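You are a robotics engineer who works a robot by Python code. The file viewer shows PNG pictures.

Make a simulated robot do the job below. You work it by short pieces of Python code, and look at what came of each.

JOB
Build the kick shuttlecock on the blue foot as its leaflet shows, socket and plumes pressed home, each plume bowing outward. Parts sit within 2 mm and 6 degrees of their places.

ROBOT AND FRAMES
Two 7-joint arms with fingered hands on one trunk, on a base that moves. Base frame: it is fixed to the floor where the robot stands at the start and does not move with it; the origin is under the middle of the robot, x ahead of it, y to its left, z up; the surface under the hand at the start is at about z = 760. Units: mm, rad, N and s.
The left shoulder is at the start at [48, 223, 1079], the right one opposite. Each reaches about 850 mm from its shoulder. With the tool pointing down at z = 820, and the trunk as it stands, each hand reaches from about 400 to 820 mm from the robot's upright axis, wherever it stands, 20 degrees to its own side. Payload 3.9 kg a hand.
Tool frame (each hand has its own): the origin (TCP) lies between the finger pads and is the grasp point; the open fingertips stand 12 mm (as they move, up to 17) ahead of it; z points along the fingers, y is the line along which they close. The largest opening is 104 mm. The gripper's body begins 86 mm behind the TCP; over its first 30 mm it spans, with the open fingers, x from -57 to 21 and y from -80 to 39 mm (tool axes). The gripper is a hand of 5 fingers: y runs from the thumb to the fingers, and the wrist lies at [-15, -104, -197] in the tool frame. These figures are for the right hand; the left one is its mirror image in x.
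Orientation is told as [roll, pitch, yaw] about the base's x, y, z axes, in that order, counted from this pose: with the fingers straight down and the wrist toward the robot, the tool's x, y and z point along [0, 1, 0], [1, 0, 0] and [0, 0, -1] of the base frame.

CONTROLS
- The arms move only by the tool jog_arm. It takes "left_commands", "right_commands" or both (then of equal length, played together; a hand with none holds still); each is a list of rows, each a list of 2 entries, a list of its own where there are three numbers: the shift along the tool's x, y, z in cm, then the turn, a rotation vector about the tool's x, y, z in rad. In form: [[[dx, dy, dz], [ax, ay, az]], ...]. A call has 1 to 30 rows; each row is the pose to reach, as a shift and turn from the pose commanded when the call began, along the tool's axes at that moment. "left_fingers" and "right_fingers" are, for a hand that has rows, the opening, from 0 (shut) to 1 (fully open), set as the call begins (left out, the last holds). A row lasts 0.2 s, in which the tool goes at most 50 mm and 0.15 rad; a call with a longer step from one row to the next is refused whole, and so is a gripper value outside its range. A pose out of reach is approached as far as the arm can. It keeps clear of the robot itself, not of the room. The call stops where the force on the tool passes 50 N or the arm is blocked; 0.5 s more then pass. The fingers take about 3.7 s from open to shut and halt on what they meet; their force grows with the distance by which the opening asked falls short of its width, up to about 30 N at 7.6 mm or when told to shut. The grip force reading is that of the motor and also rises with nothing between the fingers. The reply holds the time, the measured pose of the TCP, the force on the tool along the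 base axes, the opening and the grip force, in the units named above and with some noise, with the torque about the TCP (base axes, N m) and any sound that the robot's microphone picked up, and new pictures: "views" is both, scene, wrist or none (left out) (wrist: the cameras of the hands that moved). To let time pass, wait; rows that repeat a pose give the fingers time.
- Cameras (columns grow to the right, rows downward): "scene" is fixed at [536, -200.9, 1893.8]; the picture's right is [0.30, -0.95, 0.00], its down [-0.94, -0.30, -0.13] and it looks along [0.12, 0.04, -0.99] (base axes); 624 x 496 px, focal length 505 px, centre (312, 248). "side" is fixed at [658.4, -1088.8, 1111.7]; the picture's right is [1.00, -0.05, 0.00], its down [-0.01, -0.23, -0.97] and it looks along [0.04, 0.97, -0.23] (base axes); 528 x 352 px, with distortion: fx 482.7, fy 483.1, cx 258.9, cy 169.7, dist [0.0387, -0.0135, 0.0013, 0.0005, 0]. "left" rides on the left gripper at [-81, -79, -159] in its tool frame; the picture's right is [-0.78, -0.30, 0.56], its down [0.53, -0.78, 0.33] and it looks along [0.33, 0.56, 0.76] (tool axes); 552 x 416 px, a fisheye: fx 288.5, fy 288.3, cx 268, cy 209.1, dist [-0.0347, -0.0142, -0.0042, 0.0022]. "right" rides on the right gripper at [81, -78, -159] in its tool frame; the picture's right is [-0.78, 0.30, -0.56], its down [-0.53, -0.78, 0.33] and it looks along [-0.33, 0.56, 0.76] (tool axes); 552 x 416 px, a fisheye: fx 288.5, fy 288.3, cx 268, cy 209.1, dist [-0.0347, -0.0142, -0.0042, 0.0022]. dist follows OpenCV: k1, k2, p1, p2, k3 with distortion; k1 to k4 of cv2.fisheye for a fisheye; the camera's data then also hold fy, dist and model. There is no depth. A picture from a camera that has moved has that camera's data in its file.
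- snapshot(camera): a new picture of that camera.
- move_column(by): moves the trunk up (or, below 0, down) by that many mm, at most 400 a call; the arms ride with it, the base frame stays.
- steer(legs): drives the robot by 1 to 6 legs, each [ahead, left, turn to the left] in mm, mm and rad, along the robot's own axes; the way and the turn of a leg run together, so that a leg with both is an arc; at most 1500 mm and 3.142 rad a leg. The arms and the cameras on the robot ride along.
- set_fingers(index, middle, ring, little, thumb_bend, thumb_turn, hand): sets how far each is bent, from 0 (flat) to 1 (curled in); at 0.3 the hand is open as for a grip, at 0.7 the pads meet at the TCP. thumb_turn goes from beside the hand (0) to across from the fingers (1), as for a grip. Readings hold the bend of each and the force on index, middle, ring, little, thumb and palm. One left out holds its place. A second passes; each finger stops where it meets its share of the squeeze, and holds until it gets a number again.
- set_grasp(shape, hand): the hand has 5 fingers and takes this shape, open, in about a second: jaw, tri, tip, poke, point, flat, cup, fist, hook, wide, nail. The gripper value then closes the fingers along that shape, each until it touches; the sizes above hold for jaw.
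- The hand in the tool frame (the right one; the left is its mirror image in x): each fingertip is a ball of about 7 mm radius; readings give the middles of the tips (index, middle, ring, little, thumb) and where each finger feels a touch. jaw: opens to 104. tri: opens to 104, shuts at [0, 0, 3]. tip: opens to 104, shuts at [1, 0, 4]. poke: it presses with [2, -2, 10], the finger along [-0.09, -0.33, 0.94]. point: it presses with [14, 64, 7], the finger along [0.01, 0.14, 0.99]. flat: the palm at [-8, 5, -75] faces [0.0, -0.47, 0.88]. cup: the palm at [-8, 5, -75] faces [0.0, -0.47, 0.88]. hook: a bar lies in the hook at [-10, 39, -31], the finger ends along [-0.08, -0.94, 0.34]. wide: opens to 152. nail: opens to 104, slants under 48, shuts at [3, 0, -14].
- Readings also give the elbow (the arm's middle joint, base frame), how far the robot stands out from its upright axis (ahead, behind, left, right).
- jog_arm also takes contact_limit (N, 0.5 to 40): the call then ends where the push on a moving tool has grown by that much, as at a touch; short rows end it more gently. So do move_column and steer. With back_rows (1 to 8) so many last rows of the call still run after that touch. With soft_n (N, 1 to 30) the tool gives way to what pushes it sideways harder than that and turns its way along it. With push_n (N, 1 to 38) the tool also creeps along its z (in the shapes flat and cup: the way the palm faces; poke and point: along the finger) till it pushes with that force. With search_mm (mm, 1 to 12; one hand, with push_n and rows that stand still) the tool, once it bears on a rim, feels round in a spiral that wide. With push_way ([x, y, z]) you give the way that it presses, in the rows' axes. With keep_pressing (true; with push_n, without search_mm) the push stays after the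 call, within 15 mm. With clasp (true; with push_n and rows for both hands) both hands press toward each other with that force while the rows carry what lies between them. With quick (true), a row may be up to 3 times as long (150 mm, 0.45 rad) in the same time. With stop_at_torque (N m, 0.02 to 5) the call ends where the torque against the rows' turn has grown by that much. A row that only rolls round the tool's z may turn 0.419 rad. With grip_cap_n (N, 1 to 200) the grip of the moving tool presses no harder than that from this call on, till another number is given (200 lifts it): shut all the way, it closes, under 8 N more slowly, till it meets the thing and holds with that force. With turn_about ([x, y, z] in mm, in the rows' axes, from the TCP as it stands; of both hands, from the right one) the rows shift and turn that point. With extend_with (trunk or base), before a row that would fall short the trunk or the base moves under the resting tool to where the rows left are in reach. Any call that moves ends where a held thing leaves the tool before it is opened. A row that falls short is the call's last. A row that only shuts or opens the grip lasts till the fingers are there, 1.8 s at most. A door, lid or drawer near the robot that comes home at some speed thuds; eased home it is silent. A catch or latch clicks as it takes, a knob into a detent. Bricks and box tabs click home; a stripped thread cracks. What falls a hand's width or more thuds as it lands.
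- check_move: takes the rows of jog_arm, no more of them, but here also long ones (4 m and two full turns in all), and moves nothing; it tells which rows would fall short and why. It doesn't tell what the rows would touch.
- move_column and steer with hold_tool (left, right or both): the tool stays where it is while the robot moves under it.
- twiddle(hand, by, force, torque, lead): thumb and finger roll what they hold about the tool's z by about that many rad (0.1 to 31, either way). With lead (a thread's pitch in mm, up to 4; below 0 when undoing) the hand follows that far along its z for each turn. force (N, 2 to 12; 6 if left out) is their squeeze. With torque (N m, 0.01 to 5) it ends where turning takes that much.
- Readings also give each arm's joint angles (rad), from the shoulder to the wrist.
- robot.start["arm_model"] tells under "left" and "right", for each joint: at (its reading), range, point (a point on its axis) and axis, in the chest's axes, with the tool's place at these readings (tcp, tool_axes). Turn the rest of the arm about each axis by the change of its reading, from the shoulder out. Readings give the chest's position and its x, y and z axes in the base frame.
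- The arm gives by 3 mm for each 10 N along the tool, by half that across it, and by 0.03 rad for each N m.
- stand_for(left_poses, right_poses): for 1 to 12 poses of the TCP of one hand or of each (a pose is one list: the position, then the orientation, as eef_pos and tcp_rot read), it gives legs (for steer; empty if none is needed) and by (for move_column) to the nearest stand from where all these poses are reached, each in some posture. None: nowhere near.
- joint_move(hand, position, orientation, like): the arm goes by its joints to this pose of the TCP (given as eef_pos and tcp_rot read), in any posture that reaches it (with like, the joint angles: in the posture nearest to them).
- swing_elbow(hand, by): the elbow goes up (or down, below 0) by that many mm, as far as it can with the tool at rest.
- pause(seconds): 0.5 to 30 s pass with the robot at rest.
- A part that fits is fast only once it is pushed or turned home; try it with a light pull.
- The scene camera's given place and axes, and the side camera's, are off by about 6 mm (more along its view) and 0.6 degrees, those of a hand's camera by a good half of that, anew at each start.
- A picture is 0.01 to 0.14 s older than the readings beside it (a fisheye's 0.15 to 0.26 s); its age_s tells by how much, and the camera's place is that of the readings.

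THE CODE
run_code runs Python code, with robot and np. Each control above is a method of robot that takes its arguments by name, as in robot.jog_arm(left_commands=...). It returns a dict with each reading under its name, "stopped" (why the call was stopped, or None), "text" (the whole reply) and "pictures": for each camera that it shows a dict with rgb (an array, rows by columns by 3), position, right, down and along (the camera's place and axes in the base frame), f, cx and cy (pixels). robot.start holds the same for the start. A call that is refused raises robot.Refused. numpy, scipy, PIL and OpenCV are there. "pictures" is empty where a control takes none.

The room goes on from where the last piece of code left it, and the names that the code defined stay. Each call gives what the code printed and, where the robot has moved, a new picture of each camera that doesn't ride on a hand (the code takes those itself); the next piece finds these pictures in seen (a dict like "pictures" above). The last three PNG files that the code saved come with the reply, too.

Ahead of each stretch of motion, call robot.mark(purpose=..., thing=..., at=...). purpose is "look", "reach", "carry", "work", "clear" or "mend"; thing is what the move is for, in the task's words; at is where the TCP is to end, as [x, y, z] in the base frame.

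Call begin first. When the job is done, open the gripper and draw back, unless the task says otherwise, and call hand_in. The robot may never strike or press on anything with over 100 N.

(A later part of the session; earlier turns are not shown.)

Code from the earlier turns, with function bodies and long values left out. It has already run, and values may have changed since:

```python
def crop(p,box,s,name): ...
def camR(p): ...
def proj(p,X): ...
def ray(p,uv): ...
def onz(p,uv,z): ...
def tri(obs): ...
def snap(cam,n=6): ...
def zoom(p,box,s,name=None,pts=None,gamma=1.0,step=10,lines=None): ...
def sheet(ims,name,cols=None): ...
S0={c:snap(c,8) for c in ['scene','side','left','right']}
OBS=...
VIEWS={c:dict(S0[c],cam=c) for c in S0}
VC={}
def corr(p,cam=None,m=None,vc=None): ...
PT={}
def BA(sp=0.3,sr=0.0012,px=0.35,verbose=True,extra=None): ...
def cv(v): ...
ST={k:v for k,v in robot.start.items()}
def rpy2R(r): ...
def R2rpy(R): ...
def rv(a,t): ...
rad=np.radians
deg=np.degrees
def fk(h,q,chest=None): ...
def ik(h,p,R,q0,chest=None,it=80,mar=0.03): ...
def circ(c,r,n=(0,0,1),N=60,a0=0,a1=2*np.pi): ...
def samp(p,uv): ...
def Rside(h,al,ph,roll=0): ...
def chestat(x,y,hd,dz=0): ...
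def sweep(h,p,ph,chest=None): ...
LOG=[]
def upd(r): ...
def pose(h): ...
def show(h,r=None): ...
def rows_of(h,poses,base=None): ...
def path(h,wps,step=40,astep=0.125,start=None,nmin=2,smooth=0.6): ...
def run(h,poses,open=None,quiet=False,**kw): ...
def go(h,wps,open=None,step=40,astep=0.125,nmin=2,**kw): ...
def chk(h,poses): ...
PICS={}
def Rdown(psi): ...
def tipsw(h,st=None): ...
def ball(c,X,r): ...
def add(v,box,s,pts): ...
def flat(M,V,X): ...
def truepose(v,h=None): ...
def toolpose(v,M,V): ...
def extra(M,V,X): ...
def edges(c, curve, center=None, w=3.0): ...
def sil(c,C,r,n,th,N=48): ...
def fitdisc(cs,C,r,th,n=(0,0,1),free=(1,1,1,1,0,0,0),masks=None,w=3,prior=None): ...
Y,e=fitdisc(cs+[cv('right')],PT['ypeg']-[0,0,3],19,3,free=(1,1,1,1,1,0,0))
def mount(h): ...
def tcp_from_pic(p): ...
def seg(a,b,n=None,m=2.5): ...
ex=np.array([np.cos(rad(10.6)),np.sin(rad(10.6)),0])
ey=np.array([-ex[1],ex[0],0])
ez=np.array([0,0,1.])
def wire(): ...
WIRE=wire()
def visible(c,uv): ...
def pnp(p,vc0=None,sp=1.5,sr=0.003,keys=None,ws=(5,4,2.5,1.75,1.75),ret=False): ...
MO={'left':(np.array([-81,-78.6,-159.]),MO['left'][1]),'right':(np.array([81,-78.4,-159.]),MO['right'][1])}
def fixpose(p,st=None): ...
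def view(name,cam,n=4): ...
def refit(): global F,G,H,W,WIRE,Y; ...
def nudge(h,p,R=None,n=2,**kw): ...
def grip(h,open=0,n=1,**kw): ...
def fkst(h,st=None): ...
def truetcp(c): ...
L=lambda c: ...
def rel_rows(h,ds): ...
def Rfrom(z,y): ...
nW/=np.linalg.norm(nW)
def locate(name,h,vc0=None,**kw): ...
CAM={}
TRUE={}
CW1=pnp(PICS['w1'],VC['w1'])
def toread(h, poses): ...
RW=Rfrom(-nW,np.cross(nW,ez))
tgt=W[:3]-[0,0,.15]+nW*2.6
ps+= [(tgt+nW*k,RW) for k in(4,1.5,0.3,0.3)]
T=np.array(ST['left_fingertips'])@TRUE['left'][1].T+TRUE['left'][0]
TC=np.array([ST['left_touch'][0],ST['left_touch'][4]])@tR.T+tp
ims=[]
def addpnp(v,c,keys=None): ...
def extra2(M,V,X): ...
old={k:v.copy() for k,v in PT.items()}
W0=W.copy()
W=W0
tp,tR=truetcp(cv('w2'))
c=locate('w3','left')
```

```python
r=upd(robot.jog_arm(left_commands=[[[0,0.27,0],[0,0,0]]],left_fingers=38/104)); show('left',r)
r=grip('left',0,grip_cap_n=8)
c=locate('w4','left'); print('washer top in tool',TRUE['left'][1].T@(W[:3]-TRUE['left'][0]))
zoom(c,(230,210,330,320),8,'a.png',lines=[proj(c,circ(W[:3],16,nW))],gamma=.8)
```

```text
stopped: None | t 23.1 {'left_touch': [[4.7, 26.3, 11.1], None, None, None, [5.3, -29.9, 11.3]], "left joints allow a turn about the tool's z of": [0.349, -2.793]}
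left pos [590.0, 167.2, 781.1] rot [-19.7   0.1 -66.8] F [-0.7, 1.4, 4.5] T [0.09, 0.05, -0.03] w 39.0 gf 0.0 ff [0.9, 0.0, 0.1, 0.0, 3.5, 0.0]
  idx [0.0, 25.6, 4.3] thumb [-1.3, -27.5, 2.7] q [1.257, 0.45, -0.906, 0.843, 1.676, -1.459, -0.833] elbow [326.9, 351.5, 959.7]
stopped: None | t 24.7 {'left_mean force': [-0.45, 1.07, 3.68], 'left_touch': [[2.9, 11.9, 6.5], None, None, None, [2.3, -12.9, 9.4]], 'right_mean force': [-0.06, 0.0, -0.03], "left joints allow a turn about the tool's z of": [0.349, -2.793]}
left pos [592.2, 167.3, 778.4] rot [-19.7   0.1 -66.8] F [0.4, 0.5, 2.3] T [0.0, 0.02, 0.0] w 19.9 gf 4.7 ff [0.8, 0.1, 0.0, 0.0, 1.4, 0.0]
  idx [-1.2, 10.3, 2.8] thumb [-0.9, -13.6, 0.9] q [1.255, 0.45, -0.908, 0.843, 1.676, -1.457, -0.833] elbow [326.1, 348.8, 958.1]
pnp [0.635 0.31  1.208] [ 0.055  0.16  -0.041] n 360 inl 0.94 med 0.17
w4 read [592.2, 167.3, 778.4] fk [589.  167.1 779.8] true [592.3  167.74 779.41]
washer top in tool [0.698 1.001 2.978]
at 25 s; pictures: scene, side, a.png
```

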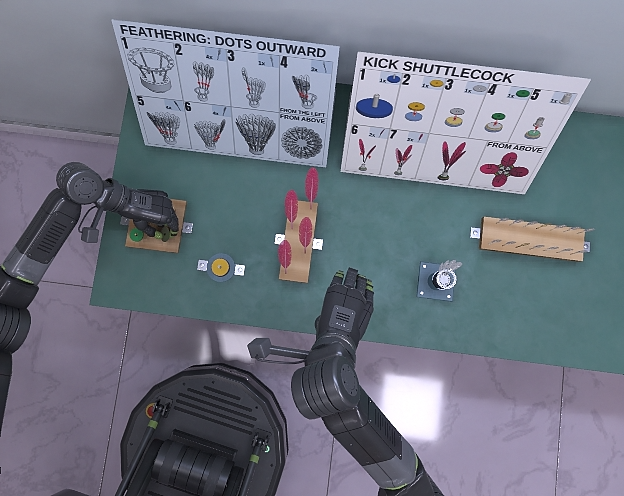

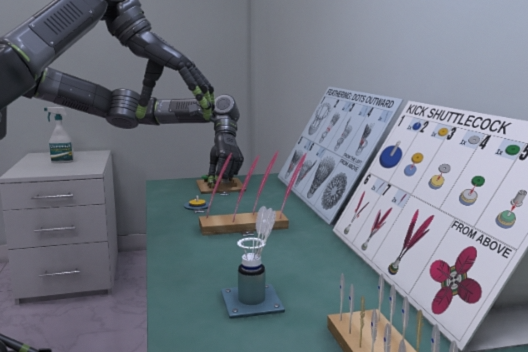

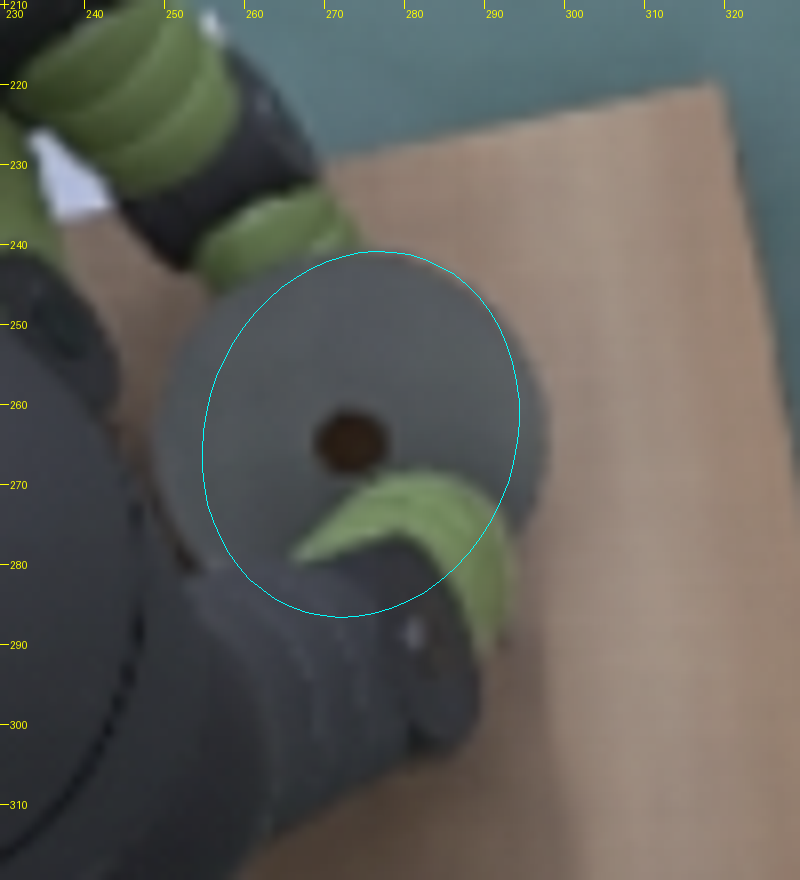

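```python
tp,tR=TRUE['left']; ims=[]; CC={}
for cam in['side','right','scene','left']:
    p=view('w5'+cam,cam,8); c=corr(p) if cam not in MO else pnp(p); CC[cam]=c; u,v=proj(c,tp)[0]; k=22 if cam!='left' else 50
    ims.append(zoom(p,(u-k,v-k,u+k,v+k),330/k,gamma=.7))
sheet(ims,'a.png',2)
print(LOG[-1]['text'])
```

```text
pnp [-1.072  0.005 -1.088] [-0.083  0.116 -0.039] n 329 inl 0.87 med 0.11
pnp [0.634 0.308 1.205] [ 0.055  0.16  -0.041] n 360 inl 0.94 med 0.18
clock: 24.7
left_eef_pos: [592.2, 167.3, 778.4]
left_tcp_rot: [-0.344, 0.002, -1.166]
left_ft_force: [0.4, 0.5, 2.3]
left_mean force: [-0.45, 1.07, 3.68]
left_ft_torque: [0.0, 0.02, 0.0]
left_grip_width: 19.9
left_grasp_force: 4.7
left_shape: tip
left_bend: [0.68, 0.97, 0.99, 0.99, 0.61, 1.0]
left_finger forces: [0.8, 0.1, 0.0, 0.0, 1.4, 0.0]
left_fingertips: [[-1.2, 10.3, 2.8], [8.4, -2.6, -52.8], [25.3, -7.2, -59.5], [36.2, -8.5, -65.9], [-0.9, -13.6, 0.9]]
left_touch: [[2.9, 11.9, 6.5], -, -, -, [2.3, -12.9, 9.4]]
left_joint angles: [1.255, 0.45, -0.908, 0.843, 1.676, -1.457, -0.833]
left_elbow: [326.1, 348.8, 958.1]
right_eef_pos: [547.9, -229.2, 1015.2]
right_tcp_rot: [0.001, 0.002, 0.001]
right_ft_force: [0.5, 0.4, 0.2]
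right_mean force: [-0.06, 0.0, -0.03]
right_ft_torque: [-0.02, 0.02, -0.01]
right_grip_width: 103.7
right_grasp_force: 0.1
right_shape: jaw
right_bend: [0.3, 0.3, 0.3, 0.3, 0.3, 0.97]
right_finger forces: [0.0, 0.1, 0.1, 0.0, 0.0, 0.1]
right_fingertips: [[5.9, 58.1, 3.1], [-11.7, 59.4, 3.6], [-28.4, 59.0, 0.0], [-42.7, 56.8, -19.1], [0.6, -59.5, 2.2]]
right_joint angles: [1.518, 0.796, -0.874, 1.833, -2.091, 1.735, -2.347]
right_elbow: [284.1, -445.0, 1047.4]
left joints allow a turn about the tool's z of: [0.349, -2.793]
trunk travel left (down, up): [-200.0, 191.0]
robot x, y, heading: [-1.3, -2.0, 0.003]
stands out: [681.0, 414.0, 426.0, 526.0]
chest position: [9.6, -0.1, 1082.7]
chest axes: [[0.9911, 0.0, -0.1334], [0.0001, 1.0, 0.0003], [0.1334, -0.0003, 0.9911]]
at 25 s; pictures: a.png
```

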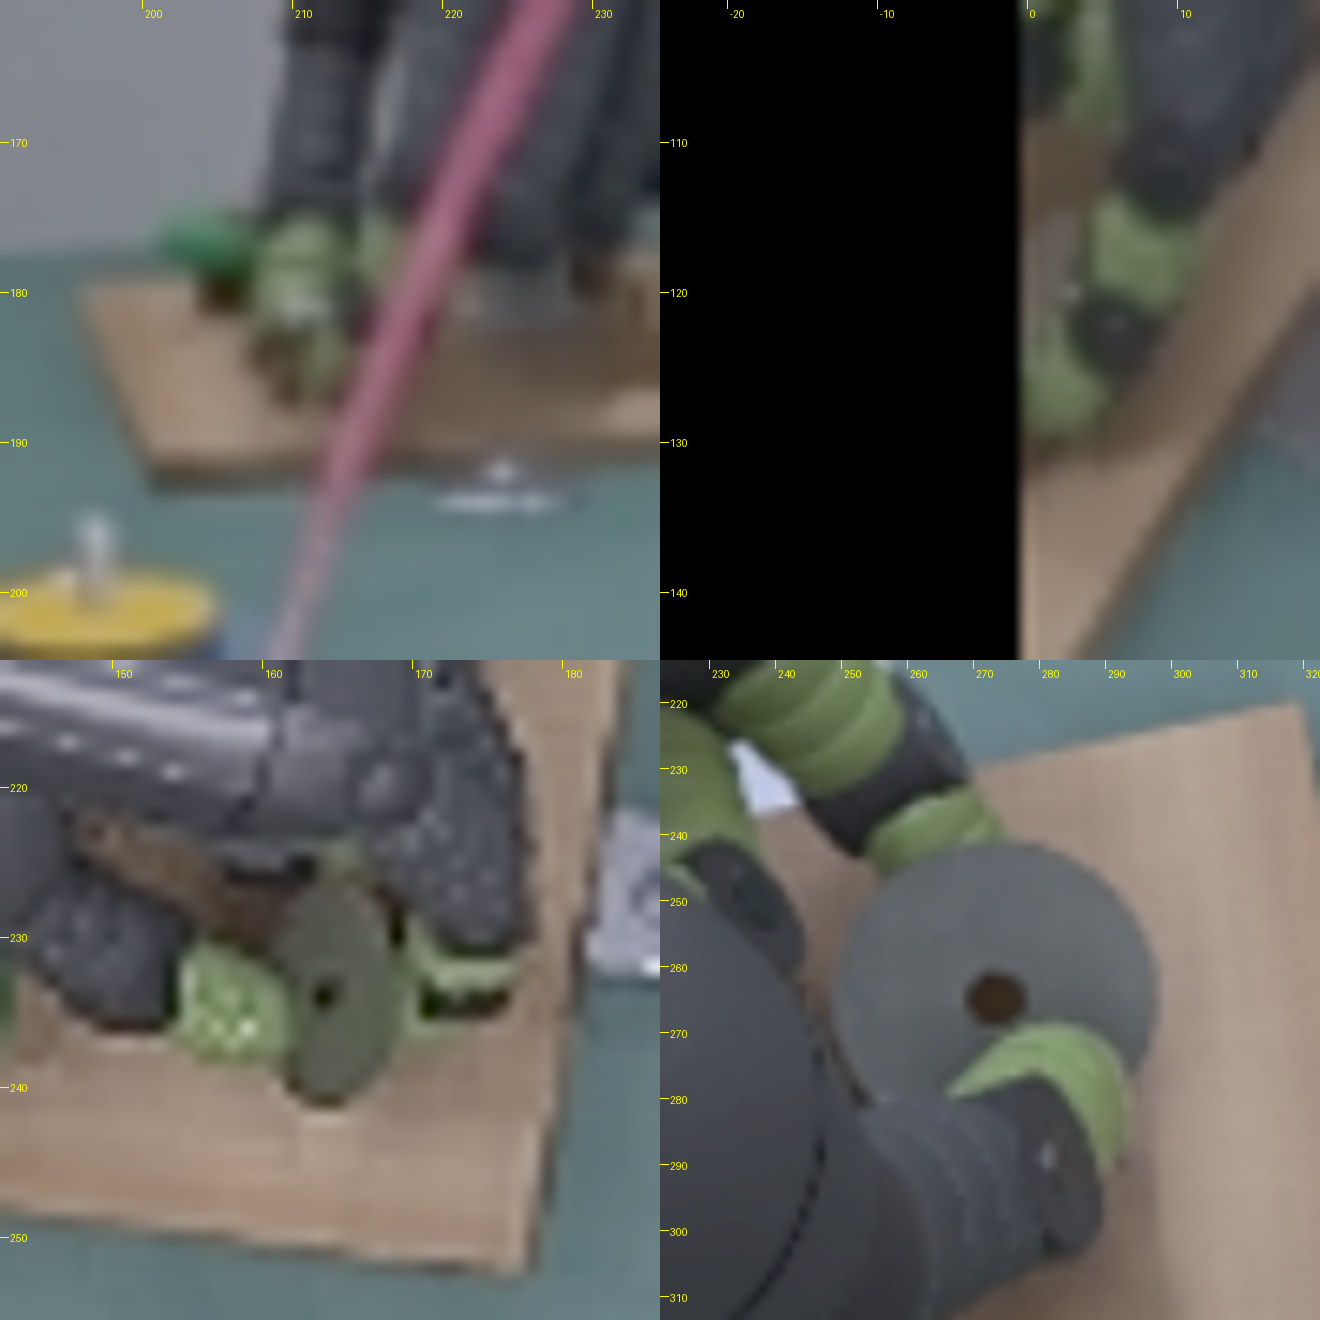

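```python
robot.mark(purpose='mend',thing='grey washer',at=[594,168,800])
r=run('left',rel_rows('left',[[0,0,0.5],[0,0,1.2],[0,0,2],[0,0,2.5],[0,0,3],[0,0,3]]),open=48)
c=locate('w6','left')
s=view('w6s','scene'); u,v=proj(corr(s),W[:3])[0]
sheet([zoom(c,(230,210,330,320),7,lines=[proj(c,circ(W[:3],16,nW))],gamma=.8),zoom(s,(u-22,v-22,u+22,v+22),15,gamma=.7)],'a.png')
```

```text
stopped: None | t 27.0 {'left_touch': [None, None, None, None, [6.1, -34.3, 11.2]], "left joints allow a turn about the tool's z of": [0.349, -2.793]}
left pos [591.8, 167.5, 780.4] rot [-19.8   0.2 -66.8] F [-0.2, 0.9, 0.6] T [0.05, -0.01, 0.01] w 49.0 gf 0.1 ff [0.0, 0.1, 0.0, 0.0, 0.7, 0.0]
  idx [0.0, 30.3, 4.5] thumb [1.8, -31.5, 3.3] q [1.257, 0.452, -0.906, 0.846, 1.676, -1.459, -0.827] elbow [325.3, 354.6, 960.7]
pnp [ 0.595 -0.02   1.059] [ 0.089  0.098 -0.003] n 362 inl 0.95 med 0.19
w6 read [591.8, 167.5, 780.4] fk [589.3 167.8 781.9] true [592.09 167.75 781.28]
at 27 s; pictures: scene, side, a.png
```

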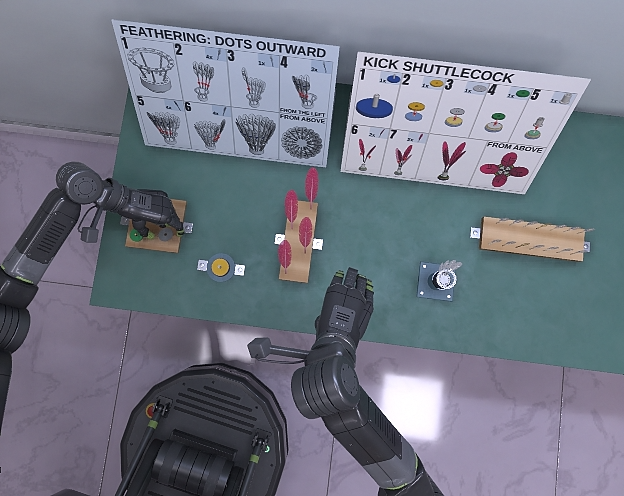

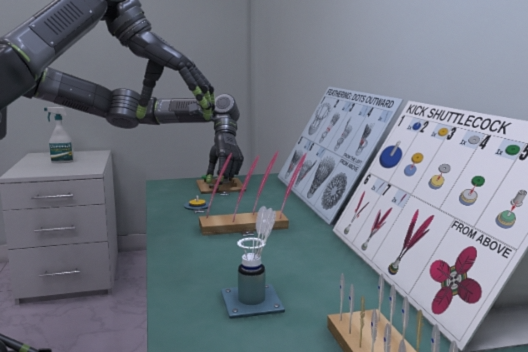

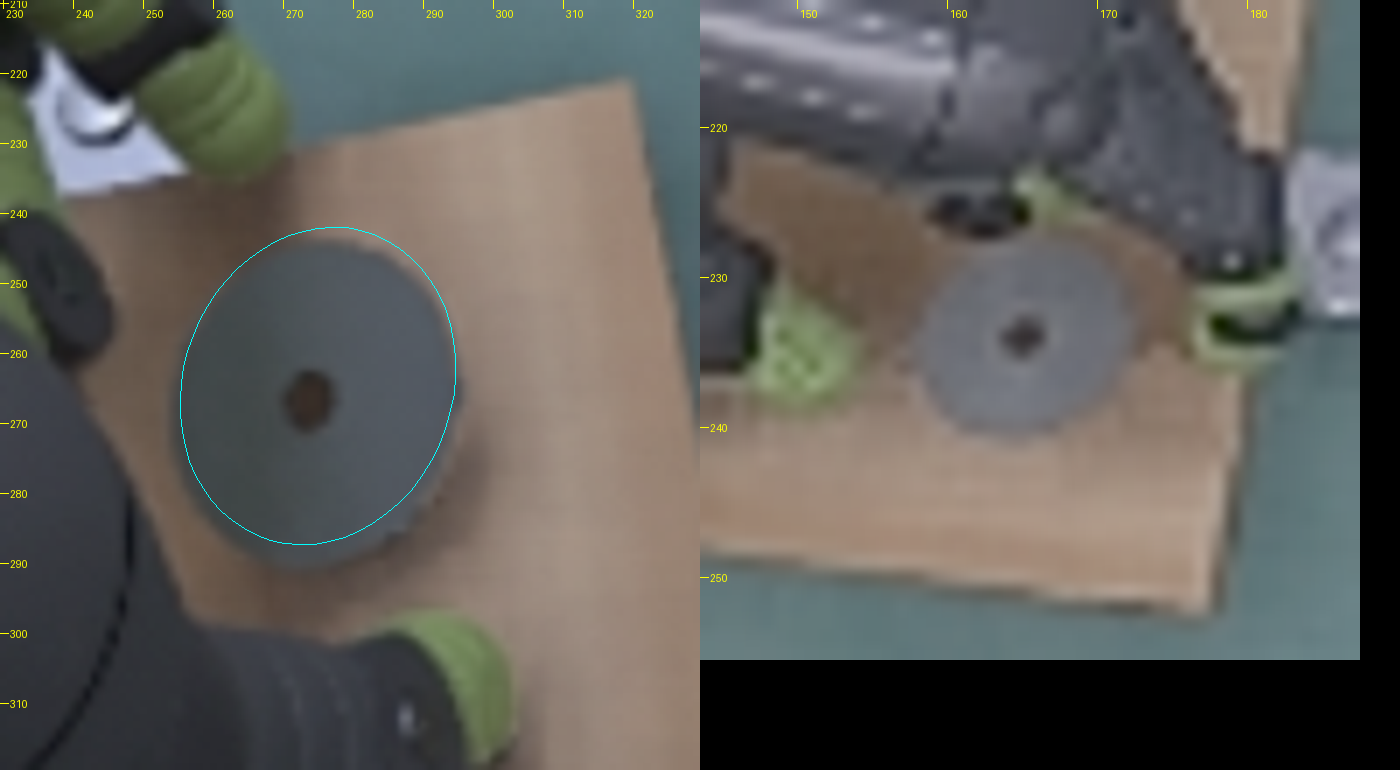

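```python
c6=pnp(PICS['y6'],VC['y6']); tp,tR=truetcp(c6)
nothumb=lambda e:~((e[:,1]>279)&(e[:,0]>268))&~((e[:,1]<245)&(e[:,0]<274))
Yh,e=fitdisc([c6],tp+[0.5,0,0.5],19,4,free=(1,1,1,0,0,0,0),masks=[nothumb]); print('yellow in tool',tR.T@(Yh[:3]-tp),e)
c5=pnp(PICS['y5']); tp5,R5=truetcp(c5); print(R5.T@(Y[:3]-tp5), tR.T@(onz(c6,(272.9,261.2),tp[2]+(Y[2]-tp5[2]))-tp))
c=CAM['w6']; cs=[c,corr(PICS['w6s'])]
Wp=W.copy()
Wold,e=fitdisc([cv('w2'),cv('scene')],Wp[:3],16.1,2,n=nW,free=(1,1,1,0,0,1,1)); print(Wold,e)
Wn,e=fitdisc(cs,Wp[:3]+[0,2,0],16.1,2,n=nW,free=(1,1,1,0,0,1,1)); print(Wn,e,Wp)
for x in(Wold,Wn,Wp): print(deg(np.arctan(np.hypot(x[5],x[6]))),deg(np.arctan2(x[6],x[5])))
print(tri([(c,np.array([273.7,266.8])),(cs[1],np.array([165,233.9]))]))
n_=np.array([Wn[5],Wn[6],1]); zoom(c,(230,210,330,320),8,'a.png',lines=[proj(c,circ(Wn[:3],16,n_)),proj(c,circ(Wn[:3],3.2,n_))],gamma=.8)
print(PT['bNR']+28*ex+28*ey)
```

```text
pnp [-0.591  0.026  1.205] [-0.003 -0.055  0.053] n 233 inl 0.86 med 0.15
yellow in tool [-0.645  1.514  0.186] 0.12976200692424514
pnp [0.309 0.819 0.64 ] [ 0.021  0.071 -0.008] n 273 inl 0.93 med 0.22
[-1.078  0.403 -0.995] [-1.272  0.939 -0.986]
[592.265 166.71  776.968  16.1     2.      0.338   0.151] 0.3186865560664059
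[592.902 168.266 776.155  16.1     2.      0.286   0.13 ] 0.4916223395599879 [592.36  166.697 776.367  16.      2.      0.328   0.143]
20.327355533561157 23.99041220805929
17.41461778127378 24.457622383960654
19.707817698969393 23.509083522180187
(array([592.765, 168.333, 775.929]), [array([-0.21,  0.05]), array([0.  , 0.07])])
[584.727 162.75  768.23 ]
at 27 s; pictures: a.png
```

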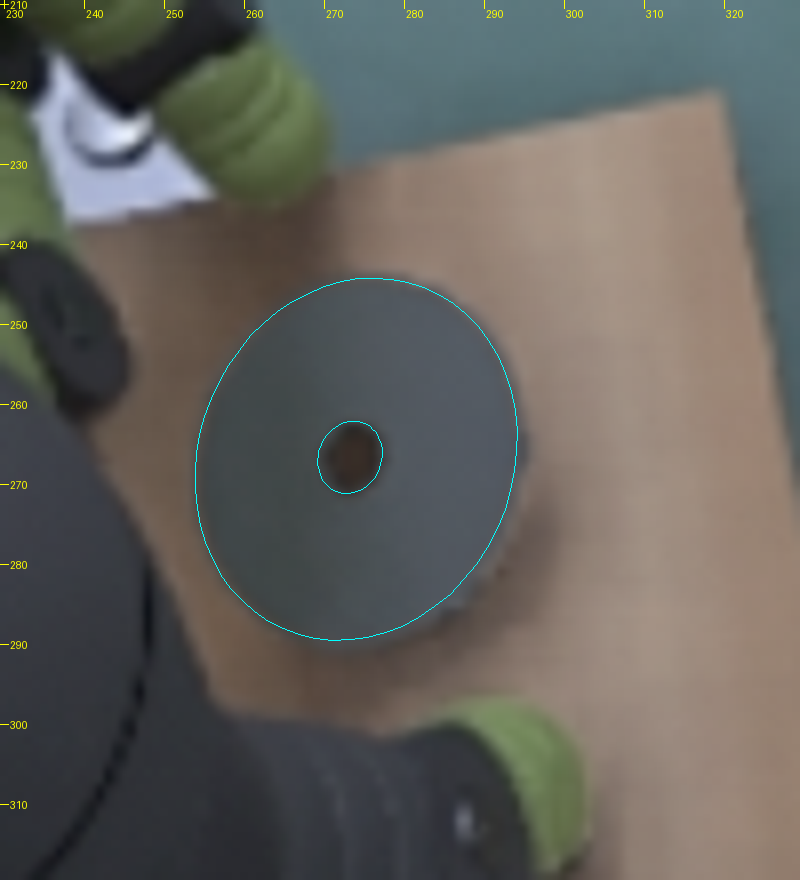

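```python
W=Wn.copy(); nW=np.array([np.tan(rad(18.5))*np.cos(rad(28)),np.tan(rad(18.5))*np.sin(rad(28)),1]); W[5:7]=nW[:2]; nW/=np.linalg.norm(nW)
WIRE.pop('washer',None)
RW=Rdown(-56); tgt=W[:3]-RW@np.array([3.0,1.2,0]); tgt[2]=780.0; print(tgt)
robot.mark(purpose='mend',thing='grey washer',at=list(map(float,tgt)))
tp,tR=TRUE['left']
ps=[(tp+[0,0,2.5],tR)]+path('left',[(tgt+[0,0,3],RW)],start=(tp+[0,0,3],tR),astep=.1)+[(tgt+[0,0,1],RW),(tgt,RW),(tgt,RW)]
r=run('left',toread('left',ps),open=43)
c=locate('w7','left'); print('washer top in tool',TRUE['left'][1].T@(W[:3]-TRUE['left'][0]))
T=np.array(ST['left_fingertips'])@TRUE['left'][1].T+TRUE['left'][0]
s=view('w7s','scene'); u,v=proj(corr(s),W[:3])[0]
sheet([zoom(c,(230,210,330,320),7,lines=[proj(c,circ(W[:3],16,nW)),ball(c,T[0],6.5),ball(c,T[4],7.8)],gamma=.8),zoom(s,(u-22,v-22,u+22,v+22),15,gamma=.7)],'a.png')
```

```text
[589.743 167.583 780.   ]
stopped: None | t 29.2 {'left_touch': [[-2.5, 28.8, 11.8], None, None, None, [-4.6, -33.7, 12.4]], "left joints allow a turn about the tool's z of": [1.222, -3.316]}
left pos [588.8, 166.8, 779.7] rot [  0.    0.1 -56.1] F [-0.1, -0.3, 2.1] T [0.02, 0.05, -0.02] w 42.0 gf 0.0 ff [0.9, 0.1, 0.0, 0.0, 1.3, 0.0]
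  idx [0.1, 27.5, 4.4] thumb [-1.1, -30.0, 2.8] q [1.129, 0.656, -0.948, 1.412, 1.351, -1.129, -0.443] elbow [279.5, 411.7, 942.8]
pnp [ 1.287 -0.272  0.992] [0.025 0.061 0.096] n 361 inl 0.91 med 0.19
w7 read [588.8, 166.8, 779.7] fk [587.6 166.  781.8] true [589.95 166.78 780.57]
washer top in tool [3.282 0.428 4.408]
at 29 s; pictures: scene, side, a.png
```

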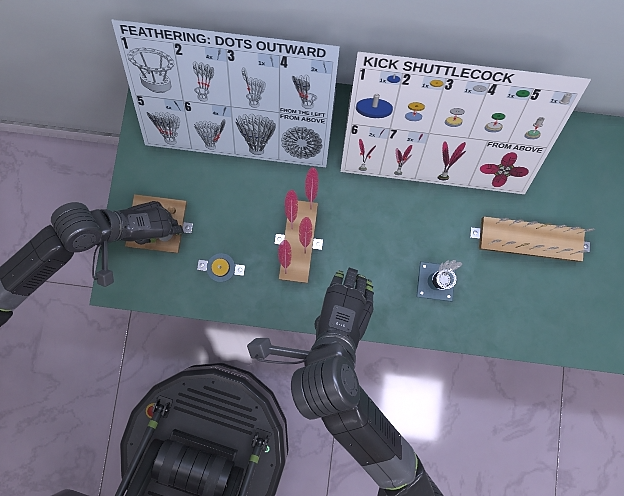

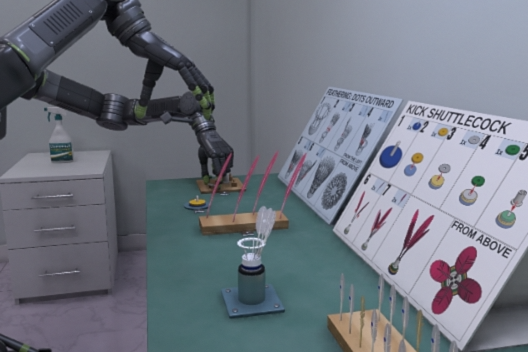

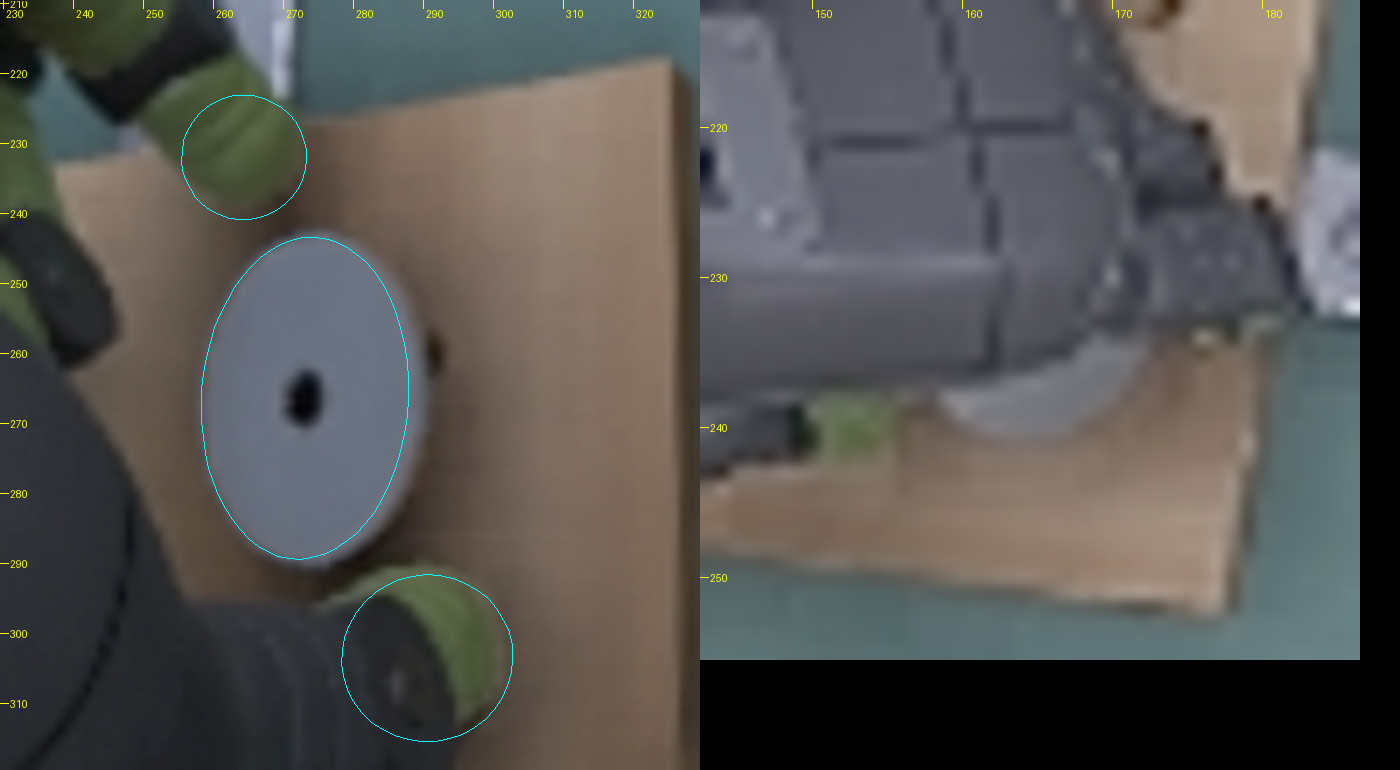

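```python
r=grip('left',29,grip_cap_n=8)
c=locate('w8','left'); print('washer top in tool',TRUE['left'][1].T@(W[:3]-TRUE['left'][0]))
T=np.array(ST['left_fingertips'])@TRUE['left'][1].T+TRUE['left'][0]
zoom(c,(230,210,330,320),8,'a.png',lines=[proj(c,circ(W[:3],16,nW))],gamma=.8)
```

```text
stopped: None | t 30.6 {'left_mean force': [-0.12, -0.07, 1.59], 'left_touch': [[-4.0, 14.2, 10.3], None, None, None, None], 'right_mean force': [-0.1, 0.18, -0.09], "left joints allow a turn about the tool's z of": [1.222, -3.316]}
left pos [589.7, 166.8, 778.7] rot [ -0.1   0.1 -56.1] F [0.3, 0.2, 0.1] T [0.02, 0.0, 0.0] w 23.8 gf 0.0 ff [0.5, 0.0, 0.0, 0.0, 0.1, 0.1]
  idx [-1.1, 14.4, 2.0] thumb [-0.7, -14.3, 1.4] q [1.127, 0.656, -0.948, 1.412, 1.351, -1.127, -0.443] elbow [279.5, 411.7, 942.8]
pnp [ 0.706 -0.24   0.806] [0.047 0.053 0.054] n 361 inl 0.92 med 0.16
w8 read [589.7, 166.8, 778.7] fk [587.8 165.7 780.6] true [590.28 166.79 779.39]
washer top in tool [3.005 0.25  3.23 ]
at 31 s; pictures: scene, side, a.png
```

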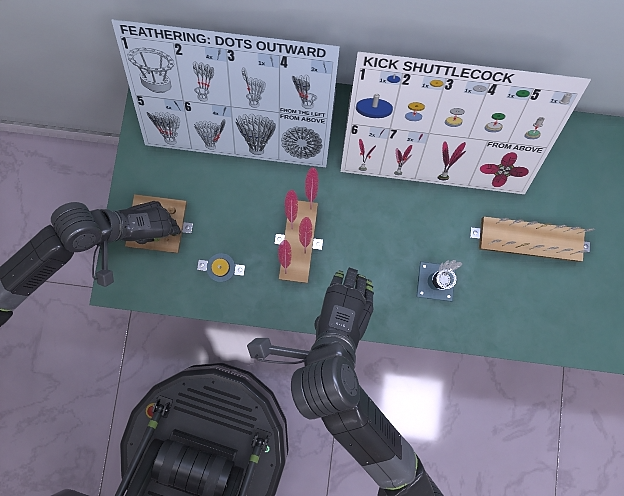

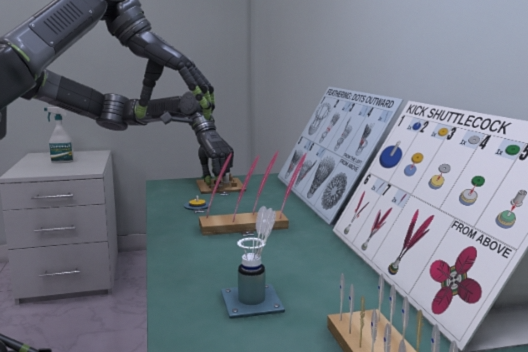

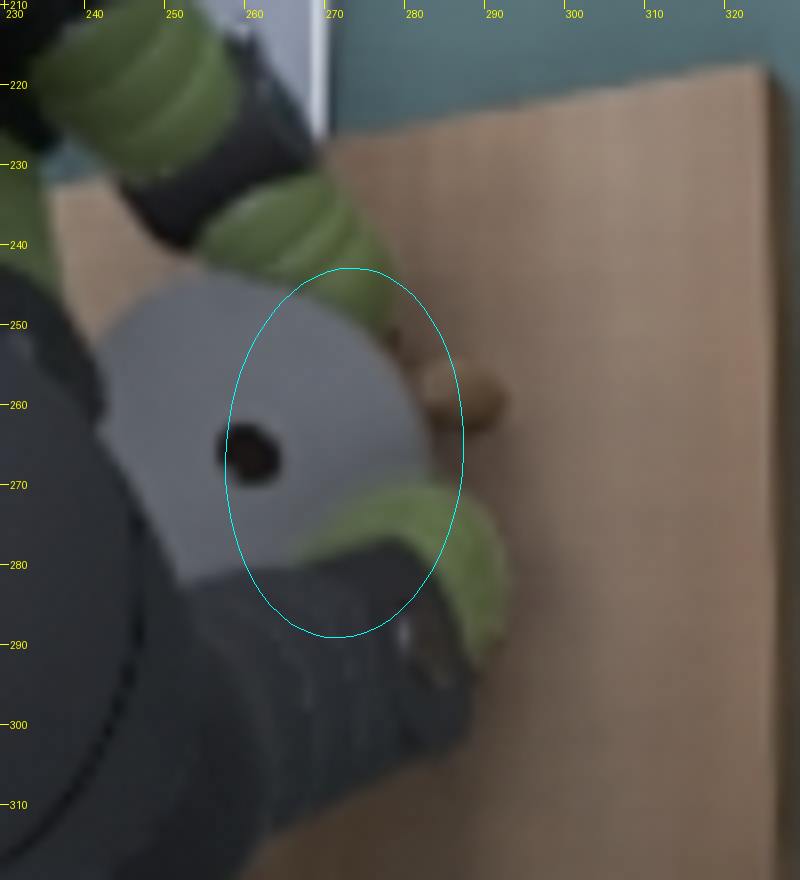

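```python
robot.mark(purpose='mend',thing='grey washer',at=[594,170,800])
r=run('left',rel_rows('left',[[0,0,z] for z in(0.5,1.2,2,2.5,3,4,8,14,19,21,21)]),open=50)
c=locate('w9','left')
ims=[zoom(c,(230,210,340,330),6,gamma=.7)]
for cam in('side','right'):
    s=view('w9'+cam,cam); u,v=proj(corr(s),W[:3])[0]; ims.append(zoom(s,(u-22,v-22,u+22,v+22),14,gamma=.7))
sheet(ims,'a.png')
```

```text
stopped: None | t 33.9 {"left joints allow a turn about the tool's z of": [1.396, -3.316]}
left pos [589.2, 167.1, 800.8] rot [ -0.1   0.1 -56.1] F [-0.6, -0.3, 0.5] T [-0.01, -0.03, 0.0] w 51.1 gf 0.1 ff [0.0, 0.0, 0.0, 0.1, 0.1, 0.0]
  idx [0.6, 32.7, 4.6] thumb [-0.2, -34.3, 3.3] q [1.159, 0.663, -0.935, 1.431, 1.36, -1.168, -0.421] elbow [284.4, 412.5, 950.5]
pnp [ 0.731  0.178 -0.721] [0.078 0.007 0.056] n 390 inl 0.92 med 0.19
w9 read [589.2, 167.1, 800.8] fk [588.3 166.9 802.6] true [589.93 167.6  800.04]
at 34 s; pictures: scene, side, a.png
```

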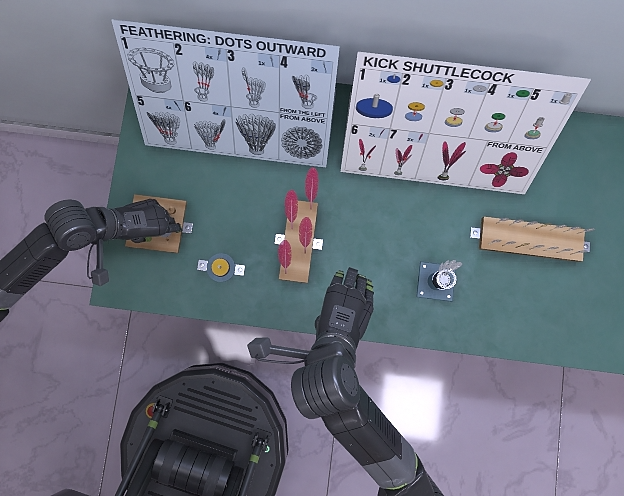

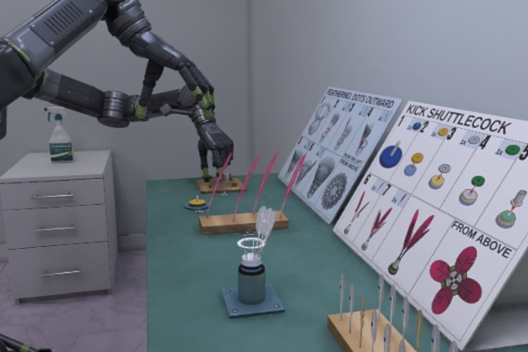

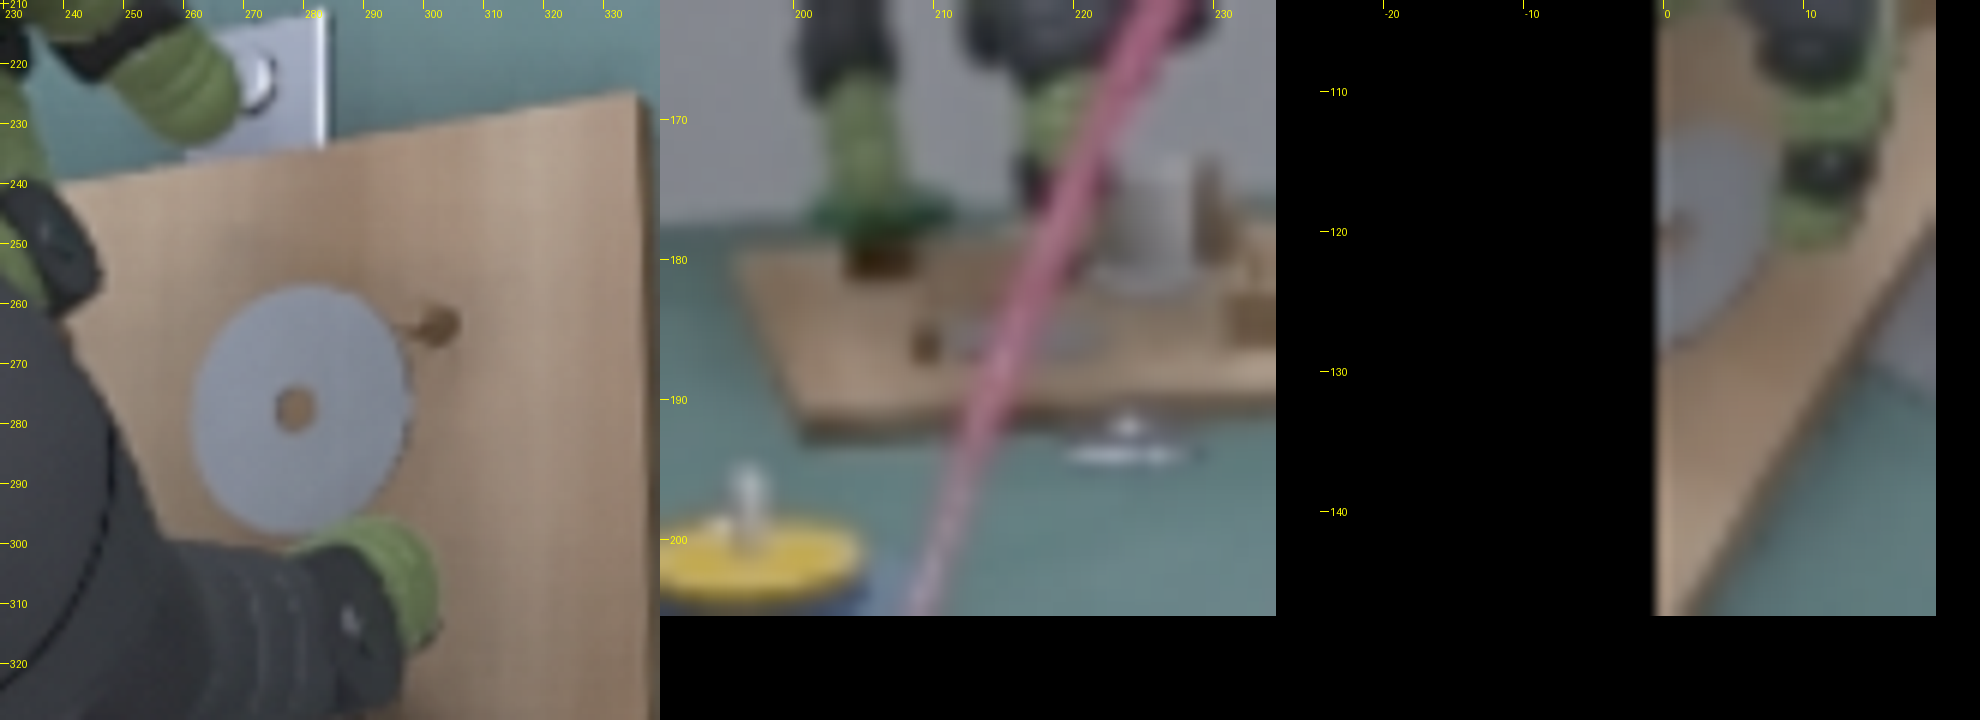

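```python
c=CAM['w9']; w0=onz(c,(278.7,277.6),770)
W,e=fitdisc([c],w0,16.1,1.5,free=(1,1,0,1,0,0,0),masks=[lambda e:~((e[:,1]>294)&(e[:,0]>278))]); print(w0,W,e)
RW=Rdown(-56)
robot.mark(purpose='mend',thing='grey washer',at=[float(W[0]),float(W[1]),775])
r=run('left',toread('left',path('left',[([W[0],W[1],808],RW)],start=TRUE['left'],step=15)),quiet=True)
r=upd(robot.set_grasp(shape='nail',hand='left')); show('left',r)
r=run('left',rel_rows('left',[[0,0,-z] for z in(0,0,1,2,3,5,7,9,11,12,12)]),open=42); print(ST['left_fingertips'],ST['left_bend'])
c=locate('w10','left'); print('washer top in tool',TRUE['left'][1].T@(W[:3]-TRUE['left'][0]))
T=np.array(ST['left_fingertips'])@TRUE['left'][1].T+TRUE['left'][0]
s=view('s','side'); u,v=proj(corr(s),W[:3]+[0,0,25])[0]
sheet([zoom(c,(210,200,330,330),6,lines=[proj(c,circ(W[:3],16)),ball(c,T[0],6.5),ball(c,T[4],7.8)],gamma=.7),zoom(s,(u-25,v-25,u+25,v+25),14,gamma=.7)],'a.png')
```

```text
[602.427 174.606 770.   ] [602.851 174.613 770.     16.207   1.5     0.      0.   ] 0.27255724016167737
stopped: None | t 35.7 {}
left pos [602.2, 173.8, 807.8] rot [  0.4  -0.2 -55.6] F [-0.4, 0.0, -0.2] T [-0.02, -0.01, -0.02] w 92.3 gf 0.0 ff [0.0, 0.0, 0.0, 0.0, 0.0, 0.0]
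  idx [-0.5, 58.8, 1.9] thumb [0.3, -59.3, 1.4] q [1.183, 0.649, -0.929, 1.382, 1.368, -1.18, -0.45] elbow [287.7, 407.4, 954.0]
stopped: None | t 39.0 {"left joints allow a turn about the tool's z of": [1.222, -3.142]}
left pos [602.8, 174.3, 796.5] rot [  0.4  -0.2 -55.6] F [0.1, 0.3, -0.6] T [0.01, 0.0, 0.0] w 41.7 gf 0.0 ff [0.0, 0.0, 0.0, 0.1, 0.1, 0.0]
  idx [-1.3, 28.9, -13.7] thumb [-1.9, -28.5, -14.1] q [1.164, 0.646, -0.93, 1.37, 1.361, -1.159, -0.464] elbow [288.0, 407.8, 951.6]
[[-1.3, 28.9, -13.7], [9.7, -3.8, -47.2], [25.2, -7.4, -56.2], [36.0, -8.5, -61.9], [-1.9, -28.5, -14.1]] [0.64, 0.93, 0.95, 0.96, 0.42, 1.0]
pnp [-0.009 -0.267  0.923] [0.107 0.128 0.015] n 385 inl 0.91 med 0.2
w10 read [602.8, 174.3, 796.5] fk [600.2 174.  797.9] true [602.44 174.36 797.14]
washer top in tool [ 0.313  0.015 27.146]
at 39 s; pictures: scene, side, a.png
```

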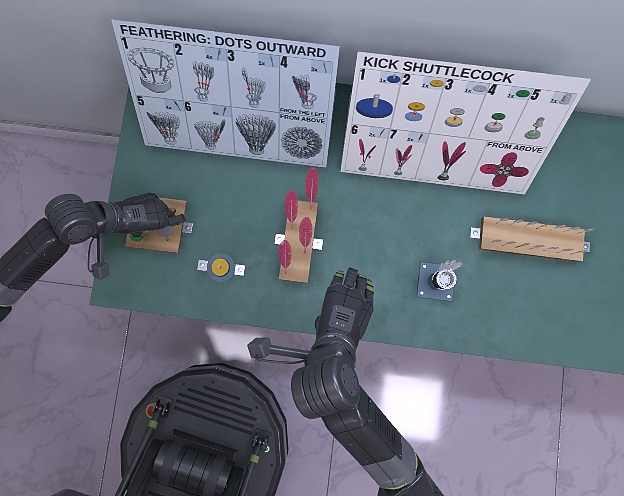

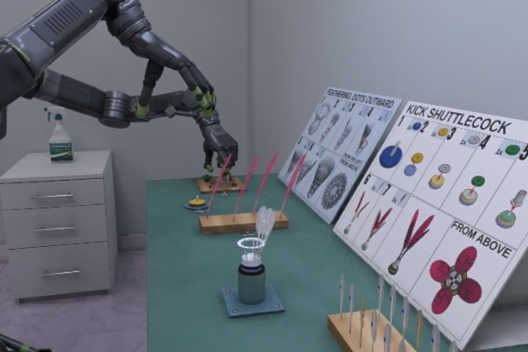

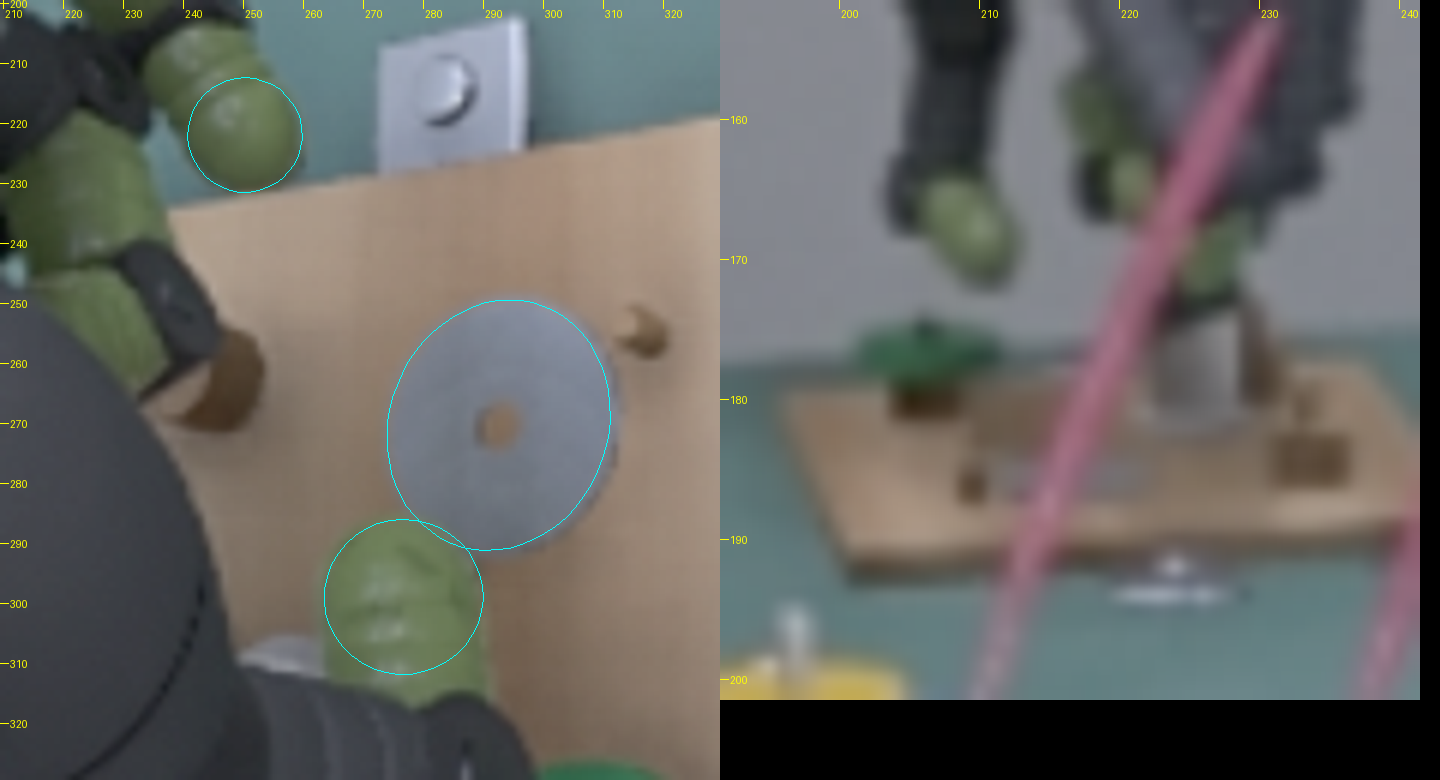

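```python
W,e=fitdisc([CAM['w9'],CAM['w10']],W[:3],16.1,1.5,free=(1,1,0,1,0,0,0),masks=[lambda e:~((e[:,1]>294)&(e[:,0]>278)),lambda e:~((e[:,1]>284)&(e[:,0]<290))]); print(W,e)
RW=Rdown(-28); tgt=W[:3]-RW@np.array([-1.9,0.6,0]); tgt[2]=767.5
robot.mark(purpose='mend',thing='grey washer',at=[float(tgt[0]),float(tgt[1]),763.5])
ps=path('left',[(tgt+[0,0,14],RW),(tgt,RW)],start=TRUE['left'],step=8)
r=run('left',toread('left',ps+[ps[-1]]))
c=locate('w11','left'); print('washer top in tool',TRUE['left'][1].T@(W[:3]-TRUE['left'][0]))
T=np.array(ST['left_fingertips'])@TRUE['left'][1].T+TRUE['left'][0]
s=view('s','side'); u,v=proj(corr(s),W[:3]+[0,0,25])[0]
sheet([zoom(c,(210,200,330,330),6,lines=[proj(c,circ(W[:3],16)),ball(c,T[0],6.5),ball(c,T[4],7.8)],gamma=.7),zoom(s,(u-25,v-25,u+25,v+25),14,gamma=.7)],'a.png')
```

```text
[602.718 174.604 770.     16.258   1.5     0.      0.   ] 0.33430227850931915
stopped: None | t 41.1 {"left joints allow a turn about the tool's z of": [1.571, -2.618]}
left pos [603.7, 175.0, 767.3] rot [ -0.3  -0.2 -28.2] F [-0.5, 1.0, -0.3] T [0.01, 0.0, -0.01] w 41.7 gf 0.0 ff [0.0, 0.1, 0.1, 0.0, 0.1, 0.1]
  idx [-1.3, 28.9, -13.7] thumb [-1.9, -28.5, -14.1] q [1.086, 0.675, -0.979, 1.531, 0.967, -1.07, 0.211] elbow [268.5, 413.8, 934.3]
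pnp [-0.42   0.374  1.005] [0.047 0.166 0.029] n 228 inl 0.9 med 0.2
w11 read [603.7, 175.0, 767.3] fk [601.1 175.3 769.8] true [602.8  175.56 768.03]
washer top in tool [-0.89   0.378 -1.968]
at 41 s; pictures: scene, side, a.png
```

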